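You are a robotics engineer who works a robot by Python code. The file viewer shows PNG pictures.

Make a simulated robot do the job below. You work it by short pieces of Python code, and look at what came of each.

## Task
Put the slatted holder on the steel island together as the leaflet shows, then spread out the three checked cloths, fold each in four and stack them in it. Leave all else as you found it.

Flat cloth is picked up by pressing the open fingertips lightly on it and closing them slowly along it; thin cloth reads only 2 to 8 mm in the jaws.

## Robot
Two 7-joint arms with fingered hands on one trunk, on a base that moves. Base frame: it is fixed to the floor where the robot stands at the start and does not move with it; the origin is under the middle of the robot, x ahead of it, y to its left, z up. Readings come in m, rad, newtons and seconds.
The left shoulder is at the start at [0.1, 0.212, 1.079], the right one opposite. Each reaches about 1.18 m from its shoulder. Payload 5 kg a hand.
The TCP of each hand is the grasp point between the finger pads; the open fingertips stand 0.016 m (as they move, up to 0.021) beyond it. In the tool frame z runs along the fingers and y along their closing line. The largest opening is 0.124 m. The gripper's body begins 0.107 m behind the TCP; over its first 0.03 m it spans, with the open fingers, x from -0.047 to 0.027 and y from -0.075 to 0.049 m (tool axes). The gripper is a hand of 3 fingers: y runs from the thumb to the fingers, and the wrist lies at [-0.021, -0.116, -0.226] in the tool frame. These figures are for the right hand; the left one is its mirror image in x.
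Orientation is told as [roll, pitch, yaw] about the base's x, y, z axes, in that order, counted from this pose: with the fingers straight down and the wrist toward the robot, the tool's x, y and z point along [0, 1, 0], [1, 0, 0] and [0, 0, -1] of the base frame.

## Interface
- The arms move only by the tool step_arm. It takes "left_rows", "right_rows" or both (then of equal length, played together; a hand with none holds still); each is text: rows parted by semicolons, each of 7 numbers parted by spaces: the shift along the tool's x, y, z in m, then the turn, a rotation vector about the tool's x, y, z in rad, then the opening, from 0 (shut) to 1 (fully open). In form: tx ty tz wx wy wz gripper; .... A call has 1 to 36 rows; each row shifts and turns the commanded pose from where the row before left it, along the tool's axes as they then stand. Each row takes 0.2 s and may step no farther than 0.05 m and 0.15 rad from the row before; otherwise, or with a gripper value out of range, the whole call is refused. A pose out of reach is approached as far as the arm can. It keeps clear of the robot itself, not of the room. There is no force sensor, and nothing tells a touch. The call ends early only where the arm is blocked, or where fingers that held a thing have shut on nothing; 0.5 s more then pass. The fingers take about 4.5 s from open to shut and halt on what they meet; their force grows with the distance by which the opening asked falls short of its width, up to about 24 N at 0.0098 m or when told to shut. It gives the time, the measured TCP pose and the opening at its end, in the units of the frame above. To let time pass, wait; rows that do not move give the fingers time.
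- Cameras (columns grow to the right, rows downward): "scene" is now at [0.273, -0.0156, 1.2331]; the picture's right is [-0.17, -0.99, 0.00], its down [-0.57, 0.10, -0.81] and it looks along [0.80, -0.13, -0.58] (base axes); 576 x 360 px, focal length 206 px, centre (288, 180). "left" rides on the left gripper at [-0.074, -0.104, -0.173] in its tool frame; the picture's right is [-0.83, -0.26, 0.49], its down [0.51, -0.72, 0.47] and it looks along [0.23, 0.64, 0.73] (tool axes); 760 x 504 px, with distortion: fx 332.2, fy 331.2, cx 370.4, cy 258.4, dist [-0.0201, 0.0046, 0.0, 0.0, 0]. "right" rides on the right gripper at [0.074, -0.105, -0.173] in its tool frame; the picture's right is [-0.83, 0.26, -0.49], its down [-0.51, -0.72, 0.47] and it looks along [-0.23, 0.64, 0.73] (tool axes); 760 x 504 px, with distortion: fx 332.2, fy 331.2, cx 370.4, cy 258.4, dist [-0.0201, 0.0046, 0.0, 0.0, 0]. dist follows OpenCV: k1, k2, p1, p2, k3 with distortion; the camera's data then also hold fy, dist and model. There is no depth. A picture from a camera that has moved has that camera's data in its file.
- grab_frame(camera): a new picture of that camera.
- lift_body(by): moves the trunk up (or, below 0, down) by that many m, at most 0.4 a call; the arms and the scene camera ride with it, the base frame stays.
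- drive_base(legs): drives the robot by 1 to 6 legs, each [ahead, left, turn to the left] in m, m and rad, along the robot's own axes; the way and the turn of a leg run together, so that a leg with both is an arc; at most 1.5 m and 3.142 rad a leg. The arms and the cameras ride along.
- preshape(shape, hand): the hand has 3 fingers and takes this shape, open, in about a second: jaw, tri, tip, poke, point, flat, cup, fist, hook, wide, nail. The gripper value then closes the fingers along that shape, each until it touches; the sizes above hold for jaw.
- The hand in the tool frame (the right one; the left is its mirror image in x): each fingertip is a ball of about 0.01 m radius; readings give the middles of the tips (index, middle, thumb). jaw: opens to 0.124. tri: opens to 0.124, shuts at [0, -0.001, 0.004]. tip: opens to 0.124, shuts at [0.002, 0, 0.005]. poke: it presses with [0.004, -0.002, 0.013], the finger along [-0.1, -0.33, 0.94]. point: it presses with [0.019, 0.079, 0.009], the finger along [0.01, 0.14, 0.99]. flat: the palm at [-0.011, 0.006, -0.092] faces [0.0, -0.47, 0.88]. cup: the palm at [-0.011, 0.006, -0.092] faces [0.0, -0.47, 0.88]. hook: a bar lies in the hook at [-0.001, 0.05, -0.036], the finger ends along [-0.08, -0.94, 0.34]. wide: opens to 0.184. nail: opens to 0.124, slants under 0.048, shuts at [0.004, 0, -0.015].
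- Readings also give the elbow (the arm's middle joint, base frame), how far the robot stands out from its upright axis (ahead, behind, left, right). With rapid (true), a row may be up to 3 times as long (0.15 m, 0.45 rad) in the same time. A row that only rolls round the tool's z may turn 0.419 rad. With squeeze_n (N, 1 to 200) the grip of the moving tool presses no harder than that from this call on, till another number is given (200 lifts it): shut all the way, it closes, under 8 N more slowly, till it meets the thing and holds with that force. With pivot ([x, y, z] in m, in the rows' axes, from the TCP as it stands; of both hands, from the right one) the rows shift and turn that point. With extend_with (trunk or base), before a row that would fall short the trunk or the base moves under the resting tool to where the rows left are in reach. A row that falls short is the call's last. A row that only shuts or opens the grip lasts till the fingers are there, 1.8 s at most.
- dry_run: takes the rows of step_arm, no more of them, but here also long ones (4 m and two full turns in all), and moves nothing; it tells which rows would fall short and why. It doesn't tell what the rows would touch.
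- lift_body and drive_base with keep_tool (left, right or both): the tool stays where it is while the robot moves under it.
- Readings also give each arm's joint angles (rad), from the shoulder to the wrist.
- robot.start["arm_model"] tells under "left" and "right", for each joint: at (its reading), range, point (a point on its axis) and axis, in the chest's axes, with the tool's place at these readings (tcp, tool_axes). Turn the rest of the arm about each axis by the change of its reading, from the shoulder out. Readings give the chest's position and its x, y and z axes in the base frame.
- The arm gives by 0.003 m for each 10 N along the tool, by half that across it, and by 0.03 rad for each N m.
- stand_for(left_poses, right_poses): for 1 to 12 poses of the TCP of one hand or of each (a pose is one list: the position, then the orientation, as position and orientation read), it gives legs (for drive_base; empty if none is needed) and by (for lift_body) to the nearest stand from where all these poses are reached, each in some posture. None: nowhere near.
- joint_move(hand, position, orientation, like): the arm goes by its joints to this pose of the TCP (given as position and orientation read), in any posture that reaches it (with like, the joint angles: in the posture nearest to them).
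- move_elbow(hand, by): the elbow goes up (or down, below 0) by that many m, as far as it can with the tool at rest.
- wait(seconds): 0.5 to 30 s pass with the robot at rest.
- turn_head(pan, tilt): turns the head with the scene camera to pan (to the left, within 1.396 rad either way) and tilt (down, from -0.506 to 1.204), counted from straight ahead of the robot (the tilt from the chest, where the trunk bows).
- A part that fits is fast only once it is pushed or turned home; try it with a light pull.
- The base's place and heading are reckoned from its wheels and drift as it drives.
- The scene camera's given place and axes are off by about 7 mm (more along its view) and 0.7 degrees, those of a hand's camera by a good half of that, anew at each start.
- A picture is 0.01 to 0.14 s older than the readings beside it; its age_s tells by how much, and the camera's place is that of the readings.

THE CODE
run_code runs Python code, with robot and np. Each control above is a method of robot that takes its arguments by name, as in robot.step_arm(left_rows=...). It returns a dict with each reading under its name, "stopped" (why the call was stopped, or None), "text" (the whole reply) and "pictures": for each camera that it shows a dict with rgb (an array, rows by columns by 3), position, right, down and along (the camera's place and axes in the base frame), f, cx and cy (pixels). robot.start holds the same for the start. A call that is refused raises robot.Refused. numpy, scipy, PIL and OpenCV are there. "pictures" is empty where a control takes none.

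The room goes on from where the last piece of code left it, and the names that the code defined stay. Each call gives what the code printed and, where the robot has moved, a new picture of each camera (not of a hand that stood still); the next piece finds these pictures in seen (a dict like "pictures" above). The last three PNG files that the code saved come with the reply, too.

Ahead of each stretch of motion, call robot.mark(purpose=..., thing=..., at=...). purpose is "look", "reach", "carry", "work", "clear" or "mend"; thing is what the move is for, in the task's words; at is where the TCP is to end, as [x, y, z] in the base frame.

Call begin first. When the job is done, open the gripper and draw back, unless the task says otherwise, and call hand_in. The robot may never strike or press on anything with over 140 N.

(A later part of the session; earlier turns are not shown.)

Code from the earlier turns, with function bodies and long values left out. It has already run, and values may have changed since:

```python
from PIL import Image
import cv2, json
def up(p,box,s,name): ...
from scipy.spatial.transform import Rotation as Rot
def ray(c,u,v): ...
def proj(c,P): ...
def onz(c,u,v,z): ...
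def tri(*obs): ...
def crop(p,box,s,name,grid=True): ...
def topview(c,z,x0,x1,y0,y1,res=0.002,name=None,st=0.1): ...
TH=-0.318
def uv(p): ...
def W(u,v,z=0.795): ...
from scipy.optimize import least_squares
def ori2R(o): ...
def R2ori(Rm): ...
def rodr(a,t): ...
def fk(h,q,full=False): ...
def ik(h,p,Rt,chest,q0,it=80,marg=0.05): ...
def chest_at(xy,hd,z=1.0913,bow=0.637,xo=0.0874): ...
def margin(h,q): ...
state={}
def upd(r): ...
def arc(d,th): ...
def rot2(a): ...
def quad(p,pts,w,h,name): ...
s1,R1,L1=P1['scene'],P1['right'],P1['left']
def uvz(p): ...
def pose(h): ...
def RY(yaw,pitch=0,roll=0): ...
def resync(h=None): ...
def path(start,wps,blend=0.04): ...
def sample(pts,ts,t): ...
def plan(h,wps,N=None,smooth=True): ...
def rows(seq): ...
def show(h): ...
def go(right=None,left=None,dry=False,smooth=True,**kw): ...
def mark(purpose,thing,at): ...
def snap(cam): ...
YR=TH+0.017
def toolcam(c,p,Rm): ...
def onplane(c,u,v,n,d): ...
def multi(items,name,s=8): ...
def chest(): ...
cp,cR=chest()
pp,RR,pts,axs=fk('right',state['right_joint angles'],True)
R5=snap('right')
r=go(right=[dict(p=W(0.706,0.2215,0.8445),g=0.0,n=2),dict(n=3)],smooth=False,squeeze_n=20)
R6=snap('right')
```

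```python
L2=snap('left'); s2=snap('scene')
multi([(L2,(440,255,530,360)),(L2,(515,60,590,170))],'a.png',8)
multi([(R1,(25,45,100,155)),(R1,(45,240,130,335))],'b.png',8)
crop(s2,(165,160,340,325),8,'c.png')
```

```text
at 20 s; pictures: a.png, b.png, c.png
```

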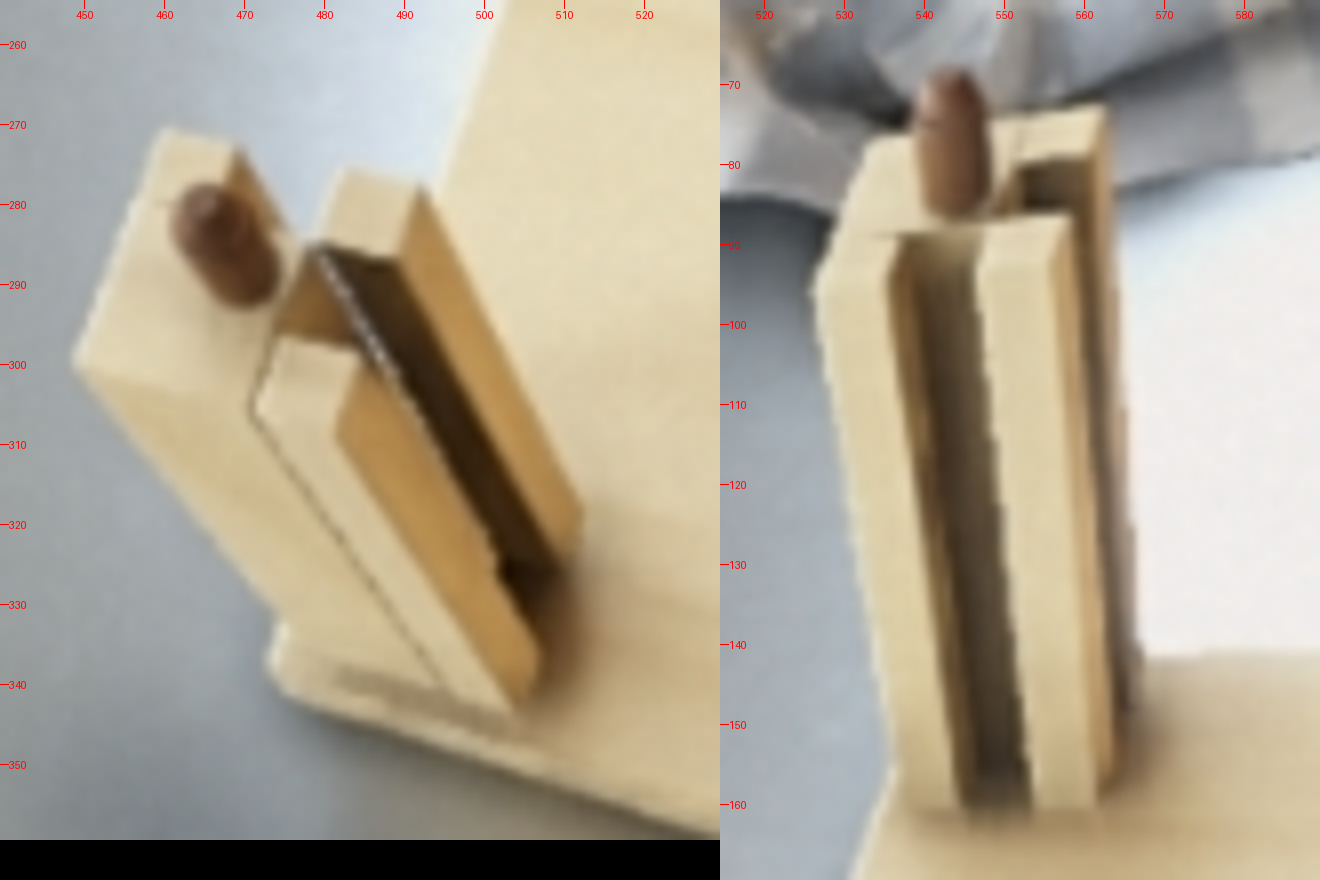

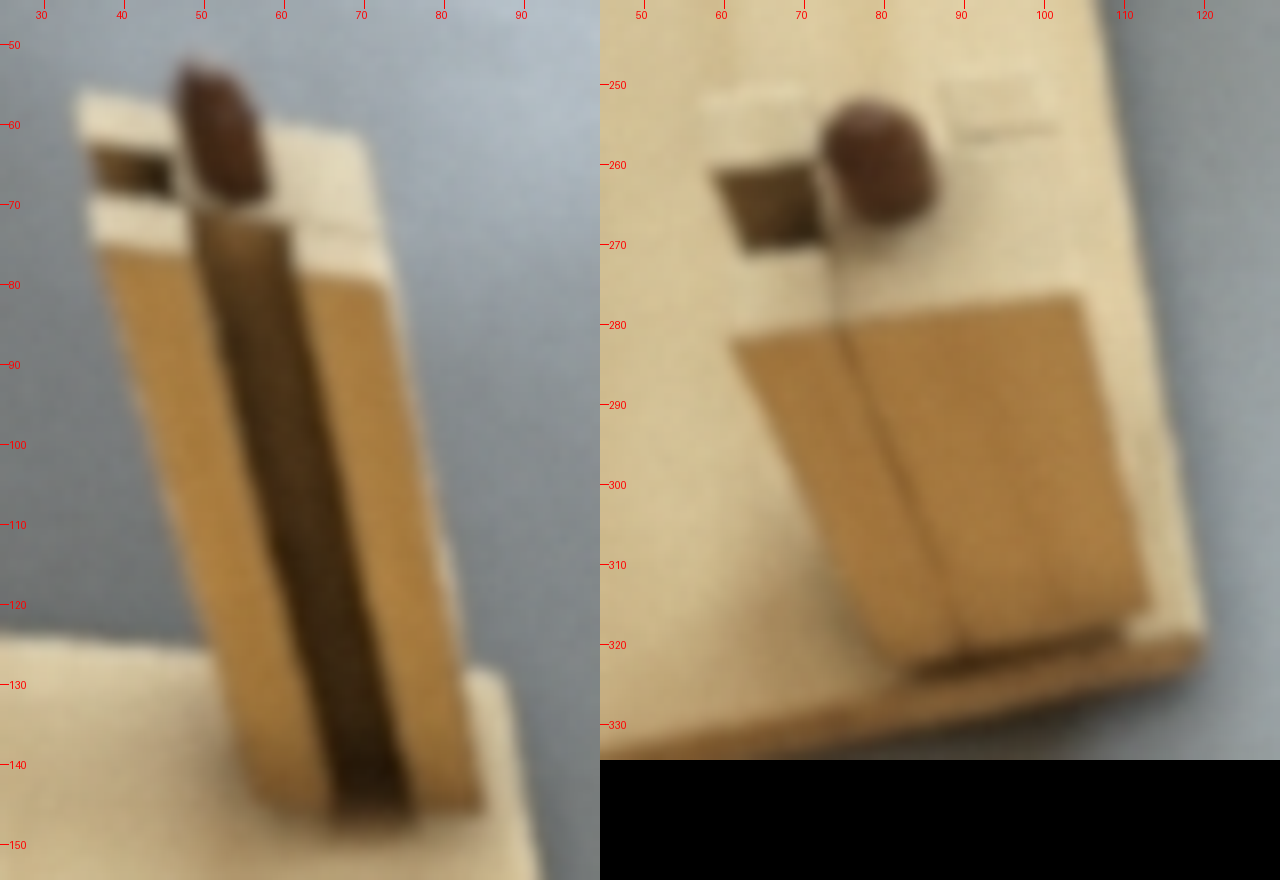

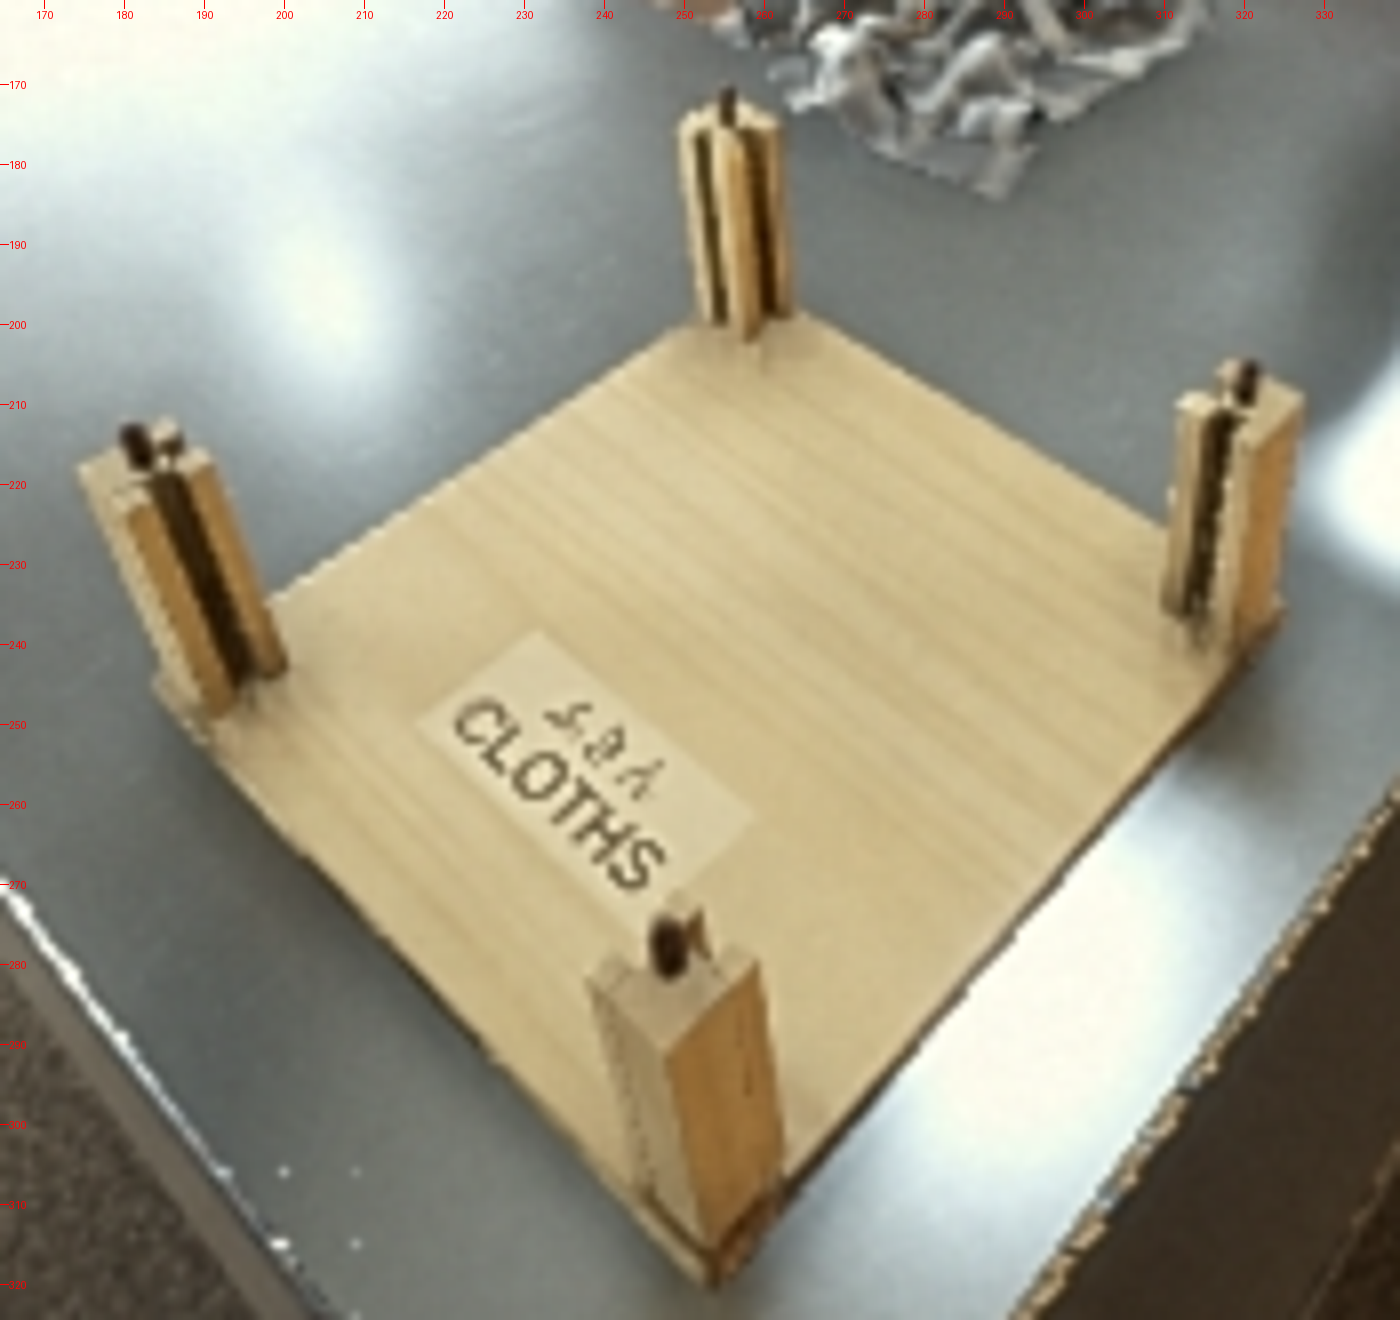

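```python
def hp(D,sx,sy,p,q,top=1):
    val={'w':D['w'],'g':D['g'],'e':D['e'],'0':0}
    f=lambda s:(-1 if s[0]=='-' else 1)*val[s[-1]]
    return np.array([sx*(D['a']+f(p)),sy*(D['b']+f(q)),{1:D['h'],0:0,2:D['h']+D['pg']}[top]])
obsL=[(-1,1,'w','w',1,448.6,299.6),(-1,1,'-w','w',1,460,270.3),(-1,1,'-w','g',1,469.3,272.5),(-1,1,'-w','-g',1,482.7,275.3),(-1,1,'-w','-w',1,492,277.5),(-1,1,'-g','-w',1,489,287),(-1,1,'g','-w',1,484.5,298.5),(-1,1,'w','-w',1,481.3,308.5),(-1,1,'g','-e',1,474.3,296.3),(-1,1,'-g','-e',1,479,285),(-1,1,'w','-w',0,503.5,343),(-1,1,'-w','-w',0,512.5,319),
(1,1,'-w','w',1,526,95.5),(1,1,'-w','g',1,535.5,94.5),(1,1,'-w','-g',1,546.7,93.3),(1,1,'-w','-w',1,556,92.5),(1,1,'-g','-w',1,558.3,86.3),(1,1,'g','-w',1,560.5,79),(1,1,'w','-w',1,562.7,72.7),(1,1,'w','w',1,533.3,76.5),(1,1,'-w','w',0,537,161),(1,1,'-w','-w',0,561.5,160.5),(1,1,'0','0',2,543,68.3),(-1,1,'0','0',2,465,280)]
obsR=[(1,1,'-w','-w',1,36.3,74.7),(1,1,'-g','-w',1,48.5,76.7),(1,1,'g','-w',1,61.7,78.3),(1,1,'w','-w',1,73.3,80),(1,1,'w','w',1,69.5,61.5),(1,1,'-w','w',1,34,55.7),(1,1,'w','-w',0,85,146.3),(1,-1,'-w','w',1,60.7,282),(1,-1,'w','w',1,104.5,276.3),(1,-1,'-w','-g',1,58.5,261),(1,-1,'-w','-w',1,57,251.3),(1,-1,'w','-w',1,99.5,248.7),(1,-1,'w','w',0,113.3,315.7),(1,1,'0','0',2,49.5,53)]
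obsS=[(-1,-1,'w','w',1,247.7,291),(-1,-1,'-w','w',1,259,279.5),(-1,-1,'w','-w',1,238,282),(-1,-1,'w','w',0,253.5,315),(-1,1,'w','w',1,174.3,218),(-1,1,'-w','-w',1,191.3,217),(-1,1,'w','-w',1,181,223.5),(-1,1,'-w','-w',0,200.3,242.5),(1,-1,'w','w',1,327.5,209.5),(1,-1,'-w','w',1,320.5,215.3),(1,-1,'-w','-w',1,311.5,210.3),(1,1,'w','-w',1,262,175.3),(1,1,'-w','w',1,249.3,175.3),(1,1,'-w','-w',0,258,202),(1,1,'0','0',2,255.4,170.5),(-1,1,'0','0',2,180.5,212.8),(1,-1,'0','0',2,320.7,204.8)]
def pert(c,d):
    o=dict(c); Rr=Rot.from_rotvec(d[3:]).as_matrix(); o['position']=c['position']+d[:3]
    for k in('right','down','along'): o[k]=Rr@c[k]
    return o
def T_of(x): return Rot.from_euler('z',x[3]).as_matrix(),np.array(x[:3])
names=['a','b','w','g','e','h','pg']
def fun(x):
    D=dict(zip(names,x[4:11])); Rh,th=T_of(x); out=[]
    for i,(c,ob,sg) in enumerate([(L2,obsL,1),(R1,obsR,1),(s2,obsS,1.6)]):
        d=x[11+6*i:17+6*i]; cc=pert(c,d)
        Pm=np.array([hp(D,*o[:5]) for o in ob])@Rh.T+th
        out+=list((proj(cc,Pm)-np.array([o[5:] for o in ob])).ravel()/0.5)
        out+=list(d[:3]/(0.004*sg))+list(d[3:]/(0.006*sg))
    return np.array(out)
x0=np.r_[W(0.185,0.185,0.805),TH,0.107,0.107,0.015,0.005,0.005,0.1,0.015,np.zeros(18)]
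s=least_squares(fun,x0,x_scale=0.01)
print(uvz(s.x[:3]),s.x[3]-TH,dict(zip(names,s.x[4:11].round(4)))); print(s.x[11:].reshape(3,6)); print(np.sqrt(np.mean(s.fun**2))*0.5)
print(np.sqrt(np.diag(np.linalg.inv(s.jac.T@s.jac)))[:11])
```

```text
[0.1741 0.1968 0.8047] 0.01287747883232937 {'a': np.float64(0.1086), 'b': np.float64(0.1084), 'w': np.float64(0.0128), 'g': np.float64(0.0049), 'e': np.float64(0.0051), 'h': np.float64(0.0907), 'pg': np.float64(0.0162)}
[[ 0.0003 -0.0007 -0.0023 -0.018   0.0051  0.0002]
 [-0.0004 -0.0011  0.0018  0.001  -0.0029  0.0008]
 [ 0.0003  0.0046  0.0012 -0.0145  0.0101  0.0006]]
0.3797692476968135
[0.003  0.0031 0.0055 0.0038 0.0014 0.0013 0.0002 0.0001 0.0003 0.0013 0.0004]
at 20 s; pictures: none, as the robot has not moved
```

```python
HD=dict(a=0.1085,b=0.1085,w=0.013,g=0.005,e=0.005,h=0.0905,pg=0.016)
HX=np.array(s.x[:4])
def HW(x,y,z): 
    Rh,th=T_of(HX); return Rh@np.array([x,y,z])+th
mark("carry","dark slat",HW(0.1085,0,0.045))
r=go(right=[dict(p=W(0.704,0.2215,0.868),v=0.008),dict(p=W(0.695,0.2215,0.92),R=RY(YR,-0.08),v=0.025)])
print(state['right_fingertips'])
R7=snap('right')
crop(R7,(130,130,520,440),4,'a.png')
```

```text
right t 21.3 p [ 1.3653 -0.2102  0.9194] uv [0.6959 0.2215] ori [-0.001 -0.077 -0.305] open 0.0093 err [ 0.0009 -0.0003 -0.0006] aerr [-0.0001  0.0032 -0.0041] q [2.068, 0.611, -1.194, 1.267, -2.487, 1.648, -1.857]
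[[0.0077, 0.0118, 0.0035], [-0.0156, 0.0135, 0.004], [0.0003, -0.0103, 0.0019]]
at 21 s; pictures: scene, right, a.png
```

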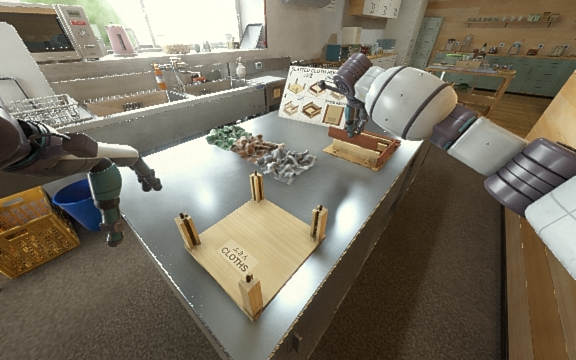

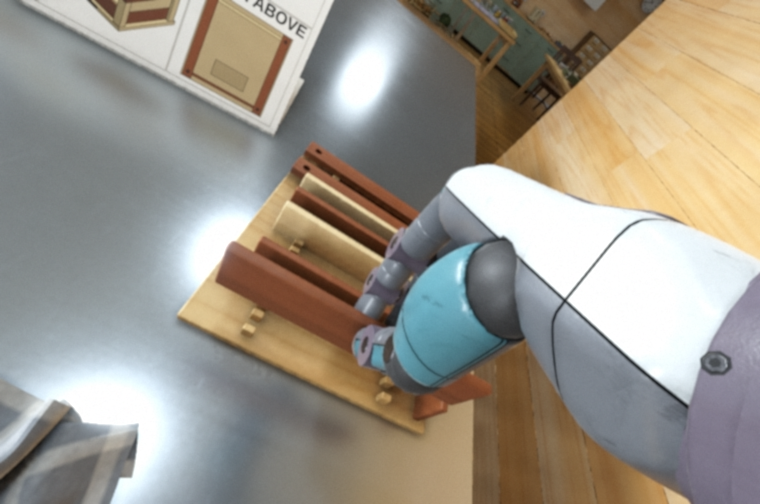

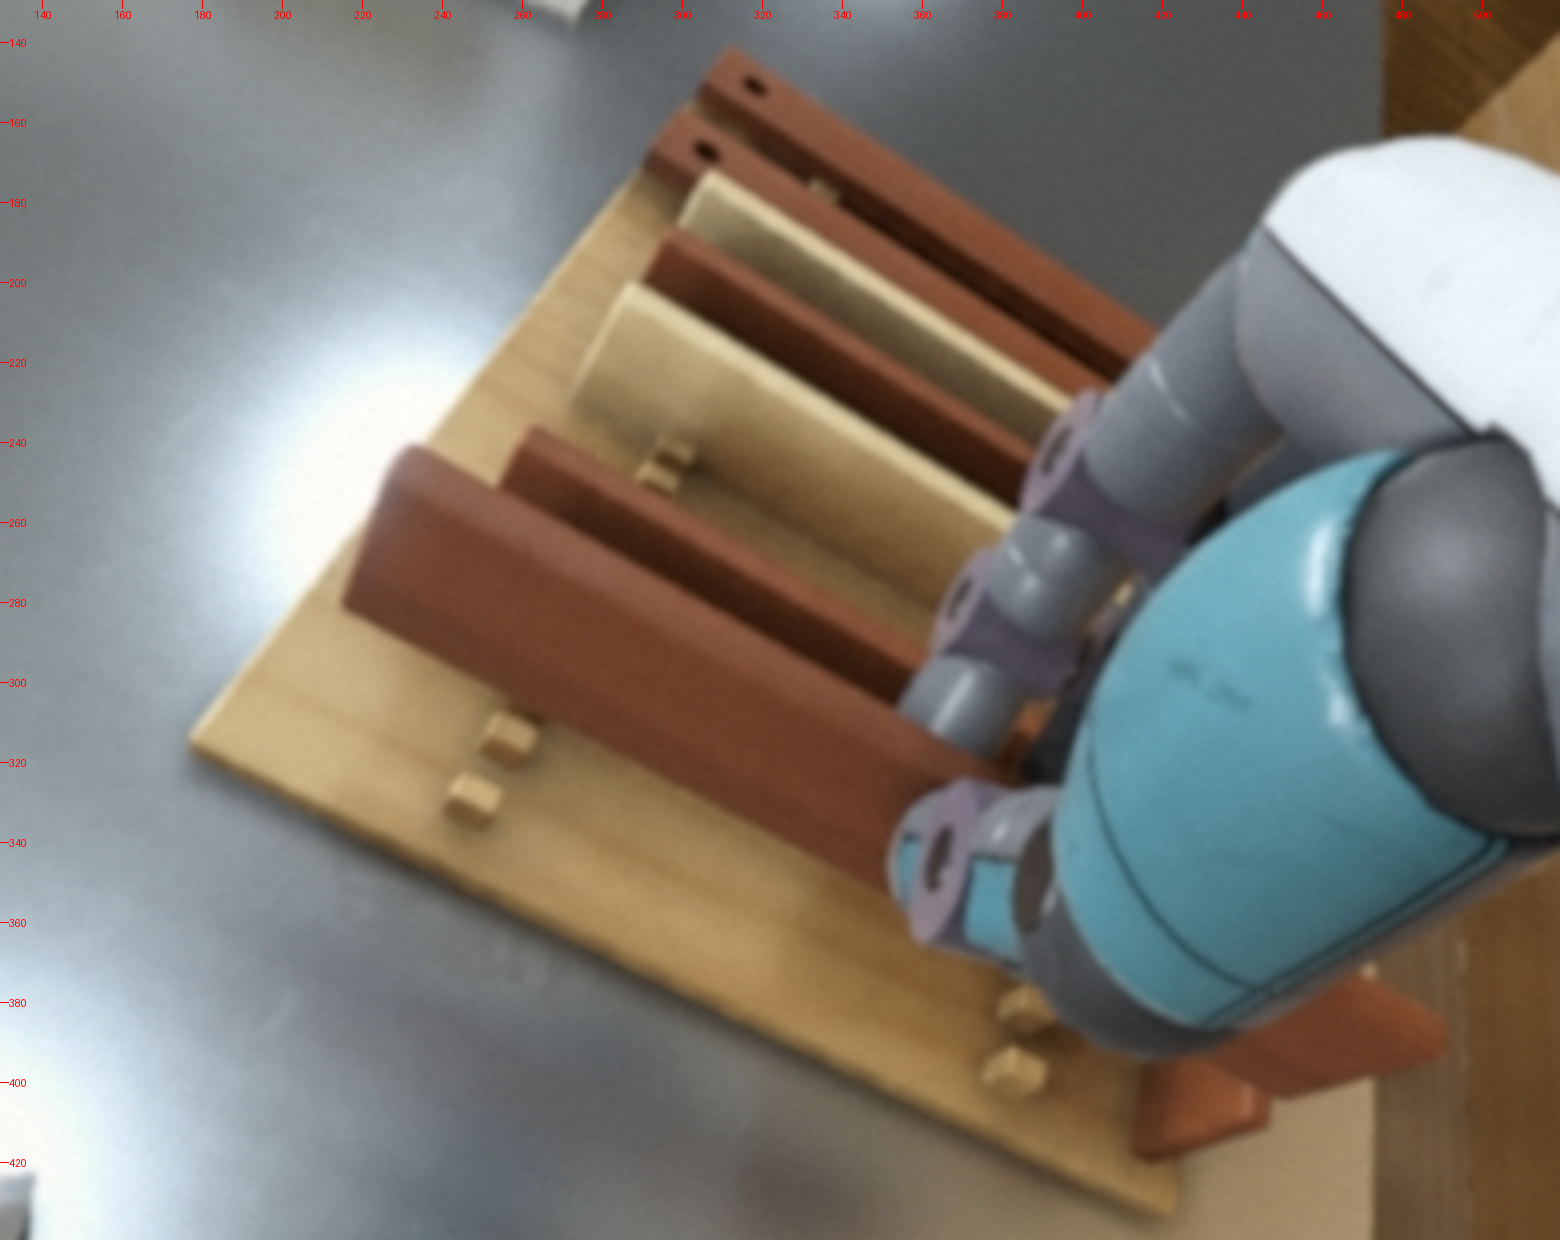

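```python
SL=np.array([0.204,0.008,0.044])   # length, thickness, height
def slat_pts(x,keys,dims=None):
    dims=SL if dims is None else dims
    return np.array(keys)*dims/2@Rot.from_rotvec(x[3:6]).as_matrix().T+x[:3]
def fit_slat(c,p,Rm,obs,free_h=False):
    tc=toolcam(c,p,Rm); keys=[o[0] for o in obs]; px=np.array([o[1] for o in obs])
    def f(x):
        d=SL.copy(); d[2]=x[6]
        return np.r_[(proj(tc,slat_pts(x,keys,d))-px).ravel()/0.7,(x[6]-SL[2])/(0.01 if free_h else 1e-4),x[3]/0.1]
    s=least_squares(f,np.r_[0,0,0.018,0,0,0,SL[2]],x_scale=0.01); print('slat in tool',s.x,'rms',np.sqrt(np.mean(s.fun**2))*0.7); return s.x[:6]
p,Rm=pose('right')
ob=[((1,-1,1),(215,280.5)),((1,-1,-1),(225.3,246.5)),((1,1,-1),(232.5,240)),((-1,-1,-1),(491.5,393.5)),((-1,1,-1),(491.5,386)),((-1,-1,1),(449,404))]
SX=fit_slat(R7,p,Rm,ob,True); SX=fit_slat(R7,p,Rm,ob)
def tcp_for(pc,Rs,SX):
    """tool pose that puts the slat centre at pc with slat axes Rs (tool-like axes)"""
    Rt=Rs@Rot.from_rotvec(SX[3:6]).as_matrix().T
    return pc-Rt@SX[:3],Rt
pt,Rt=tcp_for(HW(0.1085,0,0.0905+0.022+0.025),RY(HX[3]),SX)
print(uvz(pt),R2ori(Rt))
go(right=[dict(p=W(0.6,0.21,0.975)),dict(p=pt+[0,0,0.01],R=Rt),dict(p=pt,v=0.01)],dry=True)
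```

```text
slat in tool [-0.0005  0.004   0.0261 -0.0119 -0.0133  0.0124  0.0456] rms 0.8421861845414838
slat in tool [-0.0006  0.0036  0.0252 -0.0008 -0.0066  0.0088  0.044 ] rms 0.8966583555796782
[0.279  0.1986 0.9674] [ 0.0066  0.0008 -0.2963]
12 every row is in reach
right fingertips at the last pose, as now bent (base frame): [[0.977, -0.098, 0.963], [0.971, -0.121, 0.963], [0.953, -0.099, 0.965]]
at 21 s; pictures: scene
```

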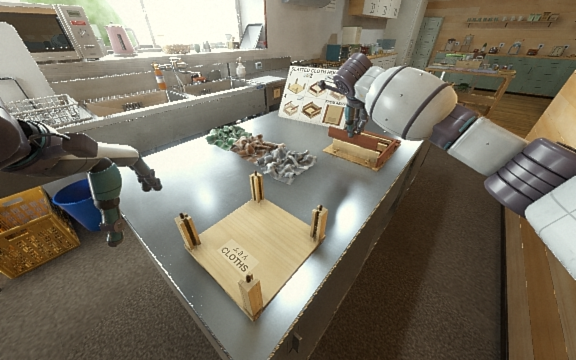

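```python
r=go(right=[dict(p=W(0.6,0.21,0.975)),dict(p=pt+[0,0,0.012],R=Rt),dict(p=pt,v=0.01)])
Rc,Lc,Sc=snap('right'),snap('left'),snap('scene')
crop(Rc,(130,180,520,470),4,'a.png')
```

```text
right t 24.3 p [ 0.9638 -0.1013  0.9665] uv [0.2805 0.1994] ori [ 0.009  0.004 -0.299] open 0.0097 err [ 0.0017  0.0003 -0.0009] aerr [ 0.0032  0.0024 -0.0027] q [2.608, 0.485, -1.765, 2.005, -1.756, 1.826, -0.918]
at 24 s; pictures: scene, right, a.png
```

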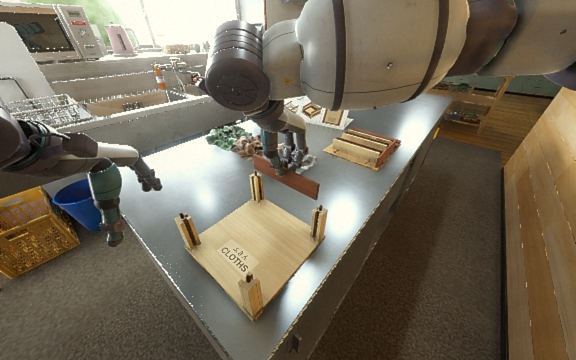

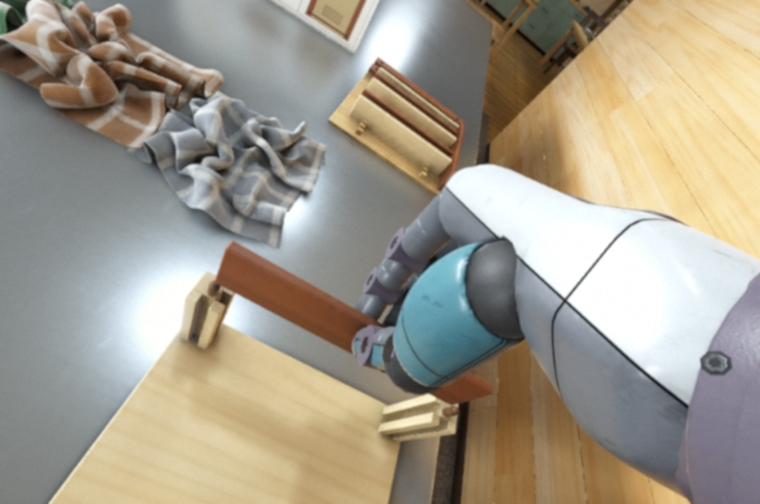

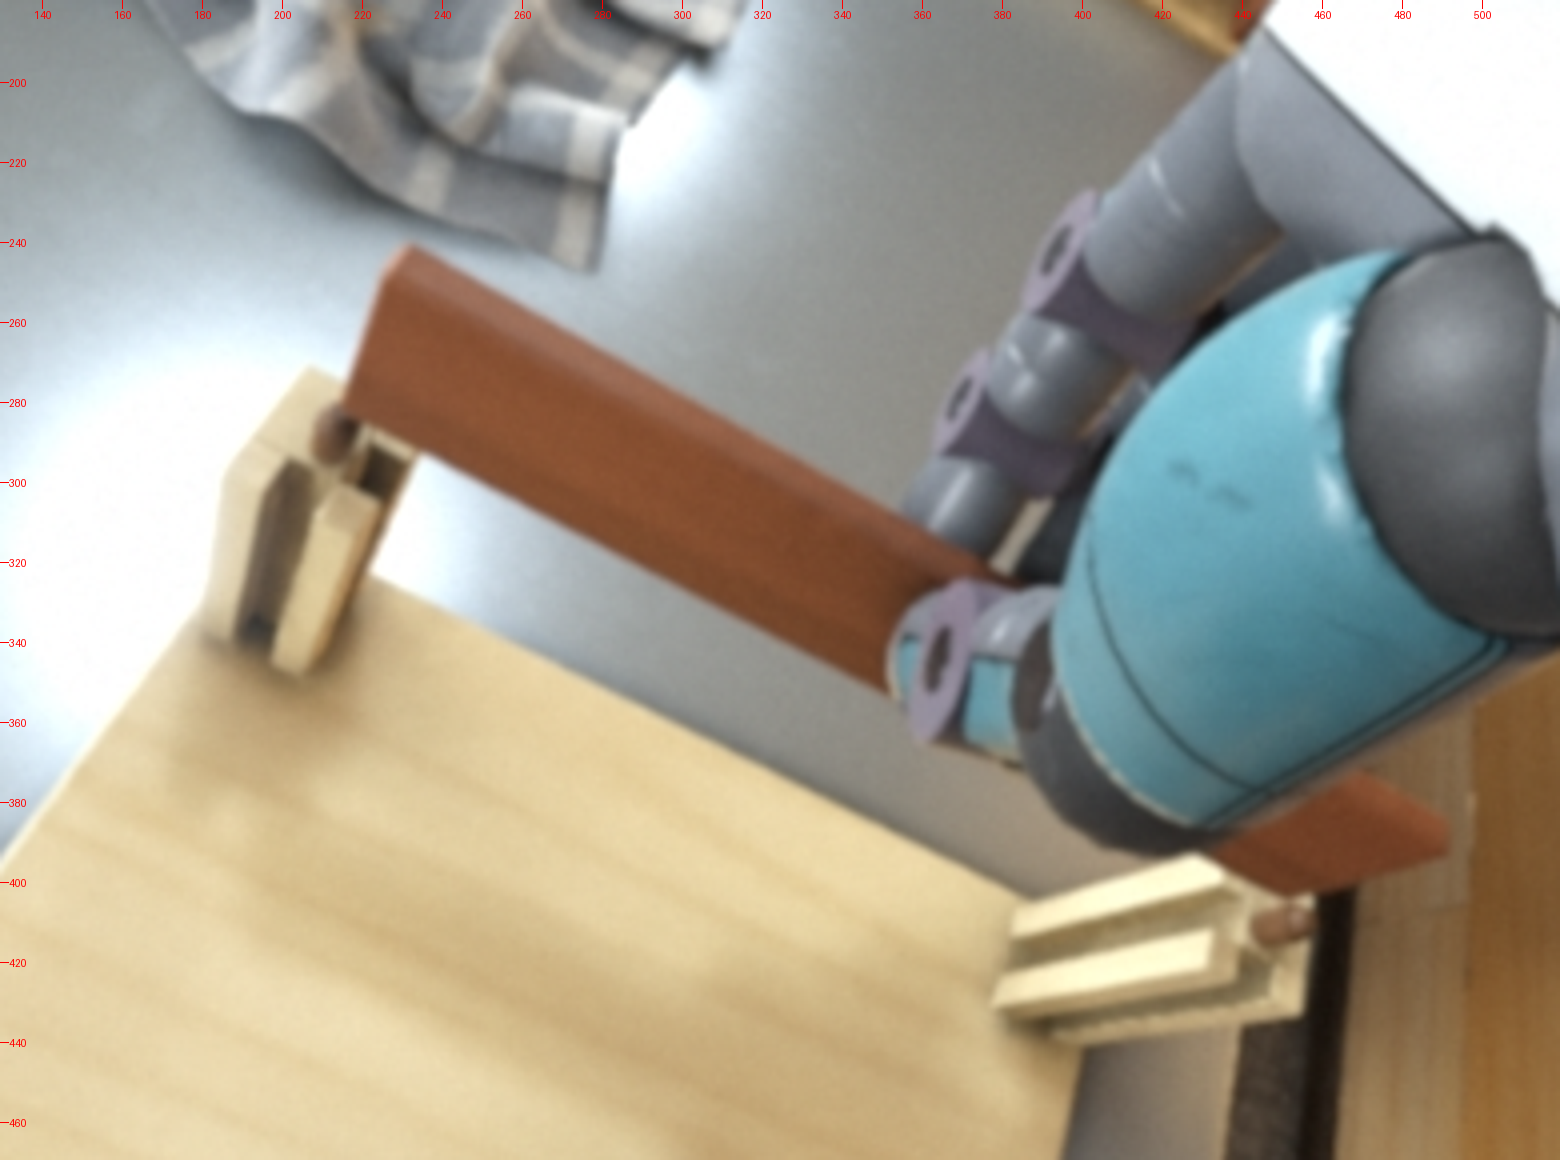

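```python
from scipy.ndimage import map_coordinates, gaussian_filter
HD.update(bp=0.1235,bt=0.01,L=0.203,T=0.008,H=0.045)
def box_edges(c,hs):
    E=[]
    for ax in range(3):
        o=[i for i in range(3) if i!=ax]
        for s1_ in(-1,1):
            for s2_ in(-1,1):
                a=np.zeros(3);a[o[0]]=s1_;a[o[1]]=s2_;b=a.copy();a[ax]=-1;b[ax]=1
                E.append((c+a*hs,c+b*hs))
    return E
def holder_geo(D):
    w,g,e,h=D['w'],D['g'],D['e'],D['h']; E=[];B=[]
    poly=[(w,w),(-w,w),(-w,g),(-e,g),(-e,-g),(-w,-g),(-w,-w),(-g,-w),(-g,-e),(g,-e),(g,-w),(w,-w)]
    for sx in(-1,1):
        for sy in(-1,1):
            f=lambda p,q,z:np.array([sx*(D['a']+p),sy*(D['b']+q),z])
            for i,pq in enumerate(poly):
                E.append((f(*pq,h),f(*poly[(i+1)%12],h)))
                if i not in(3,4,8,9): E.append((f(*pq,0.008),f(*pq,h)))
            for (p0,p1,q0,q1) in[(-e,w,-e,w),(-w,-e,g,w),(g,w,-w,-e),(-w,-g,-w,-g)]:
                A_,B_=f(p0,q0,0),f(p1,q1,h); B.append(((A_+B_)/2,np.abs(A_-B_)/2))
            B.append((f(0,0,h+D['pg']/2),np.array([0.0045,0.0045,D['pg']/2])))
    c=np.array([0,0,-D['bt']/2]);hs=np.array([D['bp'],D['bp'],D['bt']/2])
    E+=[e_ for e_ in box_edges(c,hs) if min(e_[0][2],e_[1][2])>-1e-6]; B.append((c,hs))
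    return np.array(E),B
def occluded(o,Pw,boxes):
    occ=np.zeros(len(Pw),bool)
    for (Rb,tb,hs) in boxes:
        ol=(o-tb)@Rb; d=(Pw-tb)@Rb-ol; d=np.where(np.abs(d)<1e-9,1e-9,d)
        hs2=hs-0.0003
        t1=(-hs2-ol)/d;t2=(hs2-ol)/d
        tn=np.minimum(t1,t2).max(1);tf=np.maximum(t1,t2).min(1)
        occ|=(tn<tf)&(tn<1)&(tf>0)
    return occ
def T6(x): return Rot.from_rotvec(x[3:6]).as_matrix(),np.array(x[:3])
HM=np.zeros((504,760),np.uint8)
cv2.fillPoly(HM,[np.array([(760,250),(700,225),(660,205),(580,195),(500,158),(455,165),(435,190),(395,222),(358,280),(350,312),(346,345),(352,375),(385,385),(405,400),(440,397),(525,348),(545,400),(590,455),(680,504),(760,504)])],1)
HMO=HM.copy(); cv2.fillPoly(HMO,[np.array([(420,195),(370,235),(372,280),(400,290),(375,365),(325,400),(310,475),(355,480),(400,435),(470,390)])],1)
def handmask(kind,h):
    m=HM if kind=='shut' else HMO
    if h=='left': m=np.roll(m[:,::-1],-19,1); m[:,-20:]=0
    return m
def placed_box(side,level,D):
    zc=D['H']*(level+0.5)
    if side in 'FB': return np.array([D['a']*(1 if side=='B' else -1),0,zc]),np.array([D['T'],D['L'],D['H']])/2
    return np.array([0,D['b']*(1 if side=='L' else -1),zc]),np.array([D['L'],D['T'],D['H']])/2
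PLACED=[]
def scene_geo(D,hx,sx,sdims=None):
    E,B=holder_geo(D)
    for side,level in PLACED:
        c_,hs=placed_box(side,level,D); B.append((c_,hs))
    Rh,th=T6(hx); Ew=E@Rh.T+th; boxes=[(Rh,Rh@c_+th,hs) for c_,hs in B]; tag=[0]*len(Ew)
    if sx is not None:
        Rs,ts=T6(sx); hs=(np.array([D['L'],D['T'],D['H']]) if sdims is None else sdims)/2
        Es=np.array(box_edges(np.zeros(3),hs))@Rs.T+ts
        Ew=np.r_[Ew,Es]; boxes.append((Rs,ts,hs)); tag+=[1]*12
    return Ew,boxes,np.array(tag)
def samples(c,mask,Ew,boxes,step=3):
    ids=[];al=[]
    a=proj(c,Ew[:,0]);b=proj(c,Ew[:,1]); ln=np.linalg.norm(a-b,axis=1)
    dep=np.minimum((Ew[:,0]-c['position'])@c['along'],(Ew[:,1]-c['position'])@c['along'])
    for i in range(len(Ew)):
        if dep[i]<0.03 or ln[i]<4: continue
        n=int(min(max(ln[i]/step,1),25)); m=min(2.0/ln[i],0.45)
        t=np.linspace(m,1-m,n+2)[1:-1]; ids+=[i]*n; al+=list(t)
    ids=np.array(ids);al=np.array(al)
    Pw=Ew[ids,0]*(1-al[:,None])+Ew[ids,1]*al[:,None]; px=proj(c,Pw); Hh,Ww=c['rgb'].shape[:2]
    ok=(px[:,0]>6)&(px[:,0]<Ww-7)&(px[:,1]>6)&(px[:,1]<Hh-7)&~occluded(c['position'],Pw,boxes)
    if mask is not None:
        pi=np.clip(px,0,[Ww-1,Hh-1]).astype(int); ok&=mask[pi[:,1],pi[:,0]]==0
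    return ids[ok],al[ok]
def search(img,px,nrm,rng):
    ts=np.arange(-rng-1,rng+1.01,0.25)
    pts=px[:,None,:]+ts[None,:,None]*nrm[:,None,:]; tg=np.stack([-nrm[:,1],nrm[:,0]],1)
    prof=0
    for o in(-1,0,1):
        q=pts+o*tg[:,None,:]
        prof=prof+np.stack([map_coordinates(img[...,k],[q[...,1],q[...,0]],order=1) for k in range(3)],-1)/3
    gr=np.linalg.norm(prof[:,4:]-prof[:,:-4],axis=-1); tt=ts[2:-2]
    loc=np.zeros_like(gr,bool); loc[:,1:-1]=(gr[:,1:-1]>=gr[:,:-2])&(gr[:,1:-1]>=gr[:,2:])
    sc_=gr*loc*np.exp(-0.5*(tt/(rng*0.8))**2); k=sc_.argmax(1); i=np.arange(len(px))
    gm=gr[i,k]*(sc_[i,k]>0); kk=np.clip(k,2,len(tt)-3); a,b,c_=gr[i,kk-2],gr[i,kk],gr[i,kk+2]
    off=np.clip(0.5*(a-c_)/np.minimum(a-2*b+c_,-1e-6),-0.5,0.5)*0.5
    return tt[k]+off,gm
def efit(cams,hx,sx,free=(),rngs=(6,4,3,2,2),cd=None,sdims=None,verbose=True,sprior=0.05):
    """cams: list of (cam,mask,sigma_pos,sigma_rot,weight)"""
    imgs=[gaussian_filter(c[0]['rgb'].astype(float),(0.5,0.5,0)) for c in cams]
    ns=0 if sx is None else 6; nc=len(cams)
    x=np.r_[hx,[] if sx is None else sx,np.zeros(6*nc) if cd is None else np.ravel(cd),[HD[k] for k in free]]; x0=x.copy()
    def unpack(x):
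        D=dict(HD); D.update(zip(free,x[6+ns+6*nc:]))
        if 'a' in free and 'b' not in free: D['b']=D['a']
        return D,x[:6],(x[6:12] if ns else None),x[6+ns:6+ns+6*nc].reshape(nc,6)
    for rg in rngs:
        D,h_,s_,cd_=unpack(x); Ew,boxes,tag=scene_geo(D,h_,s_,sdims); data=[]
        for (c,mask,_,_,wt),img,d in zip(cams,imgs,cd_):
            cc=pert(c,d); ids,al=samples(cc,mask,Ew,boxes)
            Pw=Ew[ids,0]*(1-al[:,None])+Ew[ids,1]*al[:,None]; px=proj(cc,Pw)
            t=proj(cc,Pw+1e-3*(Ew[ids,1]-Ew[ids,0]))-px; t/=np.linalg.norm(t,axis=1)[:,None]; nrm=np.stack([t[:,1],-t[:,0]],1)
            off,gm=search(img,px,nrm,rg if c['f']>300 else max(rg*0.6,1.5)); ok=gm>7
            data.append((ids[ok],al[ok],(px+off[:,None]*nrm)[ok],nrm[ok],wt*np.clip(gm[ok]/25,0.3,1)))
        def f(x):
            D,h_,s_,cd_=unpack(x); Ew,_,_=scene_geo(D,h_,s_,sdims); out=[];pri=[]
            for (c,_,sp,sr,_),d,(ids,al,tp,nrm,w) in zip(cams,cd_,data):
                px=proj(pert(c,d),Ew[ids,0]*(1-al[:,None])+Ew[ids,1]*al[:,None])
                e=((px-tp)*nrm).sum(1); k=0.25*rg
                out.append(w*np.sign(e)*k*np.sqrt(np.log1p((e/k)**2))); pri+=[d[:3]/sp,d[3:]/sr]
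            pri.append(h_[3:5]/0.004)
            if ns: pri.append((s_-x0[6:12])/np.r_[[0.01]*3,[sprior]*3])
            pri.append((x[6+ns+6*nc:]-x0[6+ns+6*nc:])/0.002)
            return np.concatenate(out+pri)
        s=least_squares(f,x,x_scale=0.003,max_nfev=6); x=s.x
    D,h_,s_,cd_=unpack(x)
    if verbose:
        print('n',[len(d[0]) for d in data],'rms',np.sqrt(np.mean(s.fun**2)).round(3),{k:round(D[k],4) for k in free}); print('holder',uvz(h_),h_[3:]-[0,0,TH]); print(cd_)
    return D,h_,s_,cd_
def overlay(c,d,D,hx,sx,box,s,name=None,sdims=None,mask=None):
    cc=pert(c,d); Ew,boxes,tag=scene_geo(D,hx,sx,sdims)
    im=np.array(Image.fromarray(c['rgb']).crop(box).resize(((box[2]-box[0])*s,(box[3]-box[1])*s),Image.BICUBIC))
    al=np.linspace(0,1,60)
    for e,t in zip(Ew,tag):
        n=max(int(np.linalg.norm(e[1]-e[0])/0.0012),3); al=np.linspace(0,1,n)[:,None]
        Pw=e[0]*(1-al)+e[1]*al
        if ((Pw-cc['position'])@cc['along']).min()<0.03: continue
        ok=~occluded(cc['position'],Pw,boxes)
        for u,v in (proj(cc,Pw)[ok]-box[:2]+0.5)*s:
            if 0<=u<im.shape[1] and 0<=v<im.shape[0]: cv2.circle(im,(int(u),int(v)),1,(0,255,0) if t else (0,0,255),-1)
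    if name: Image.fromarray(im).save(name)
    return im
def hcat(ims,name):
    H=max(i.shape[0] for i in ims); Image.fromarray(np.concatenate([np.pad(i,((0,H-i.shape[0]),(0,4),(0,0))) for i in ims],1)).save(name)
def slat_world(SX,h='right'):
    p,Rm=pose(h); return np.r_[p+Rm@SX[:3],Rot.from_matrix(Rm@Rot.from_rotvec(SX[3:6]).as_matrix()).as_rotvec()]
hx=np.r_[HX[:3],0,0,HX[3]]; sx=slat_world(SX)
overlay(Rc,np.zeros(6),HD,hx,sx,(150,220,510,460),4,'a.png')
overlay(Lc,np.array([0.0003,-0.0007,-0.0023,-0.018,0.0051,0.0002]),HD,hx,sx,(430,0,760,380),3,'b.png')
overlay(Sc,np.array([0.0003,0.0046,0.0012,-0.0145,0.0101,0.0006]),HD,hx,sx,(165,140,340,325),6,'c.png');
```

```text
at 24 s; pictures: a.png, b.png, c.png
```

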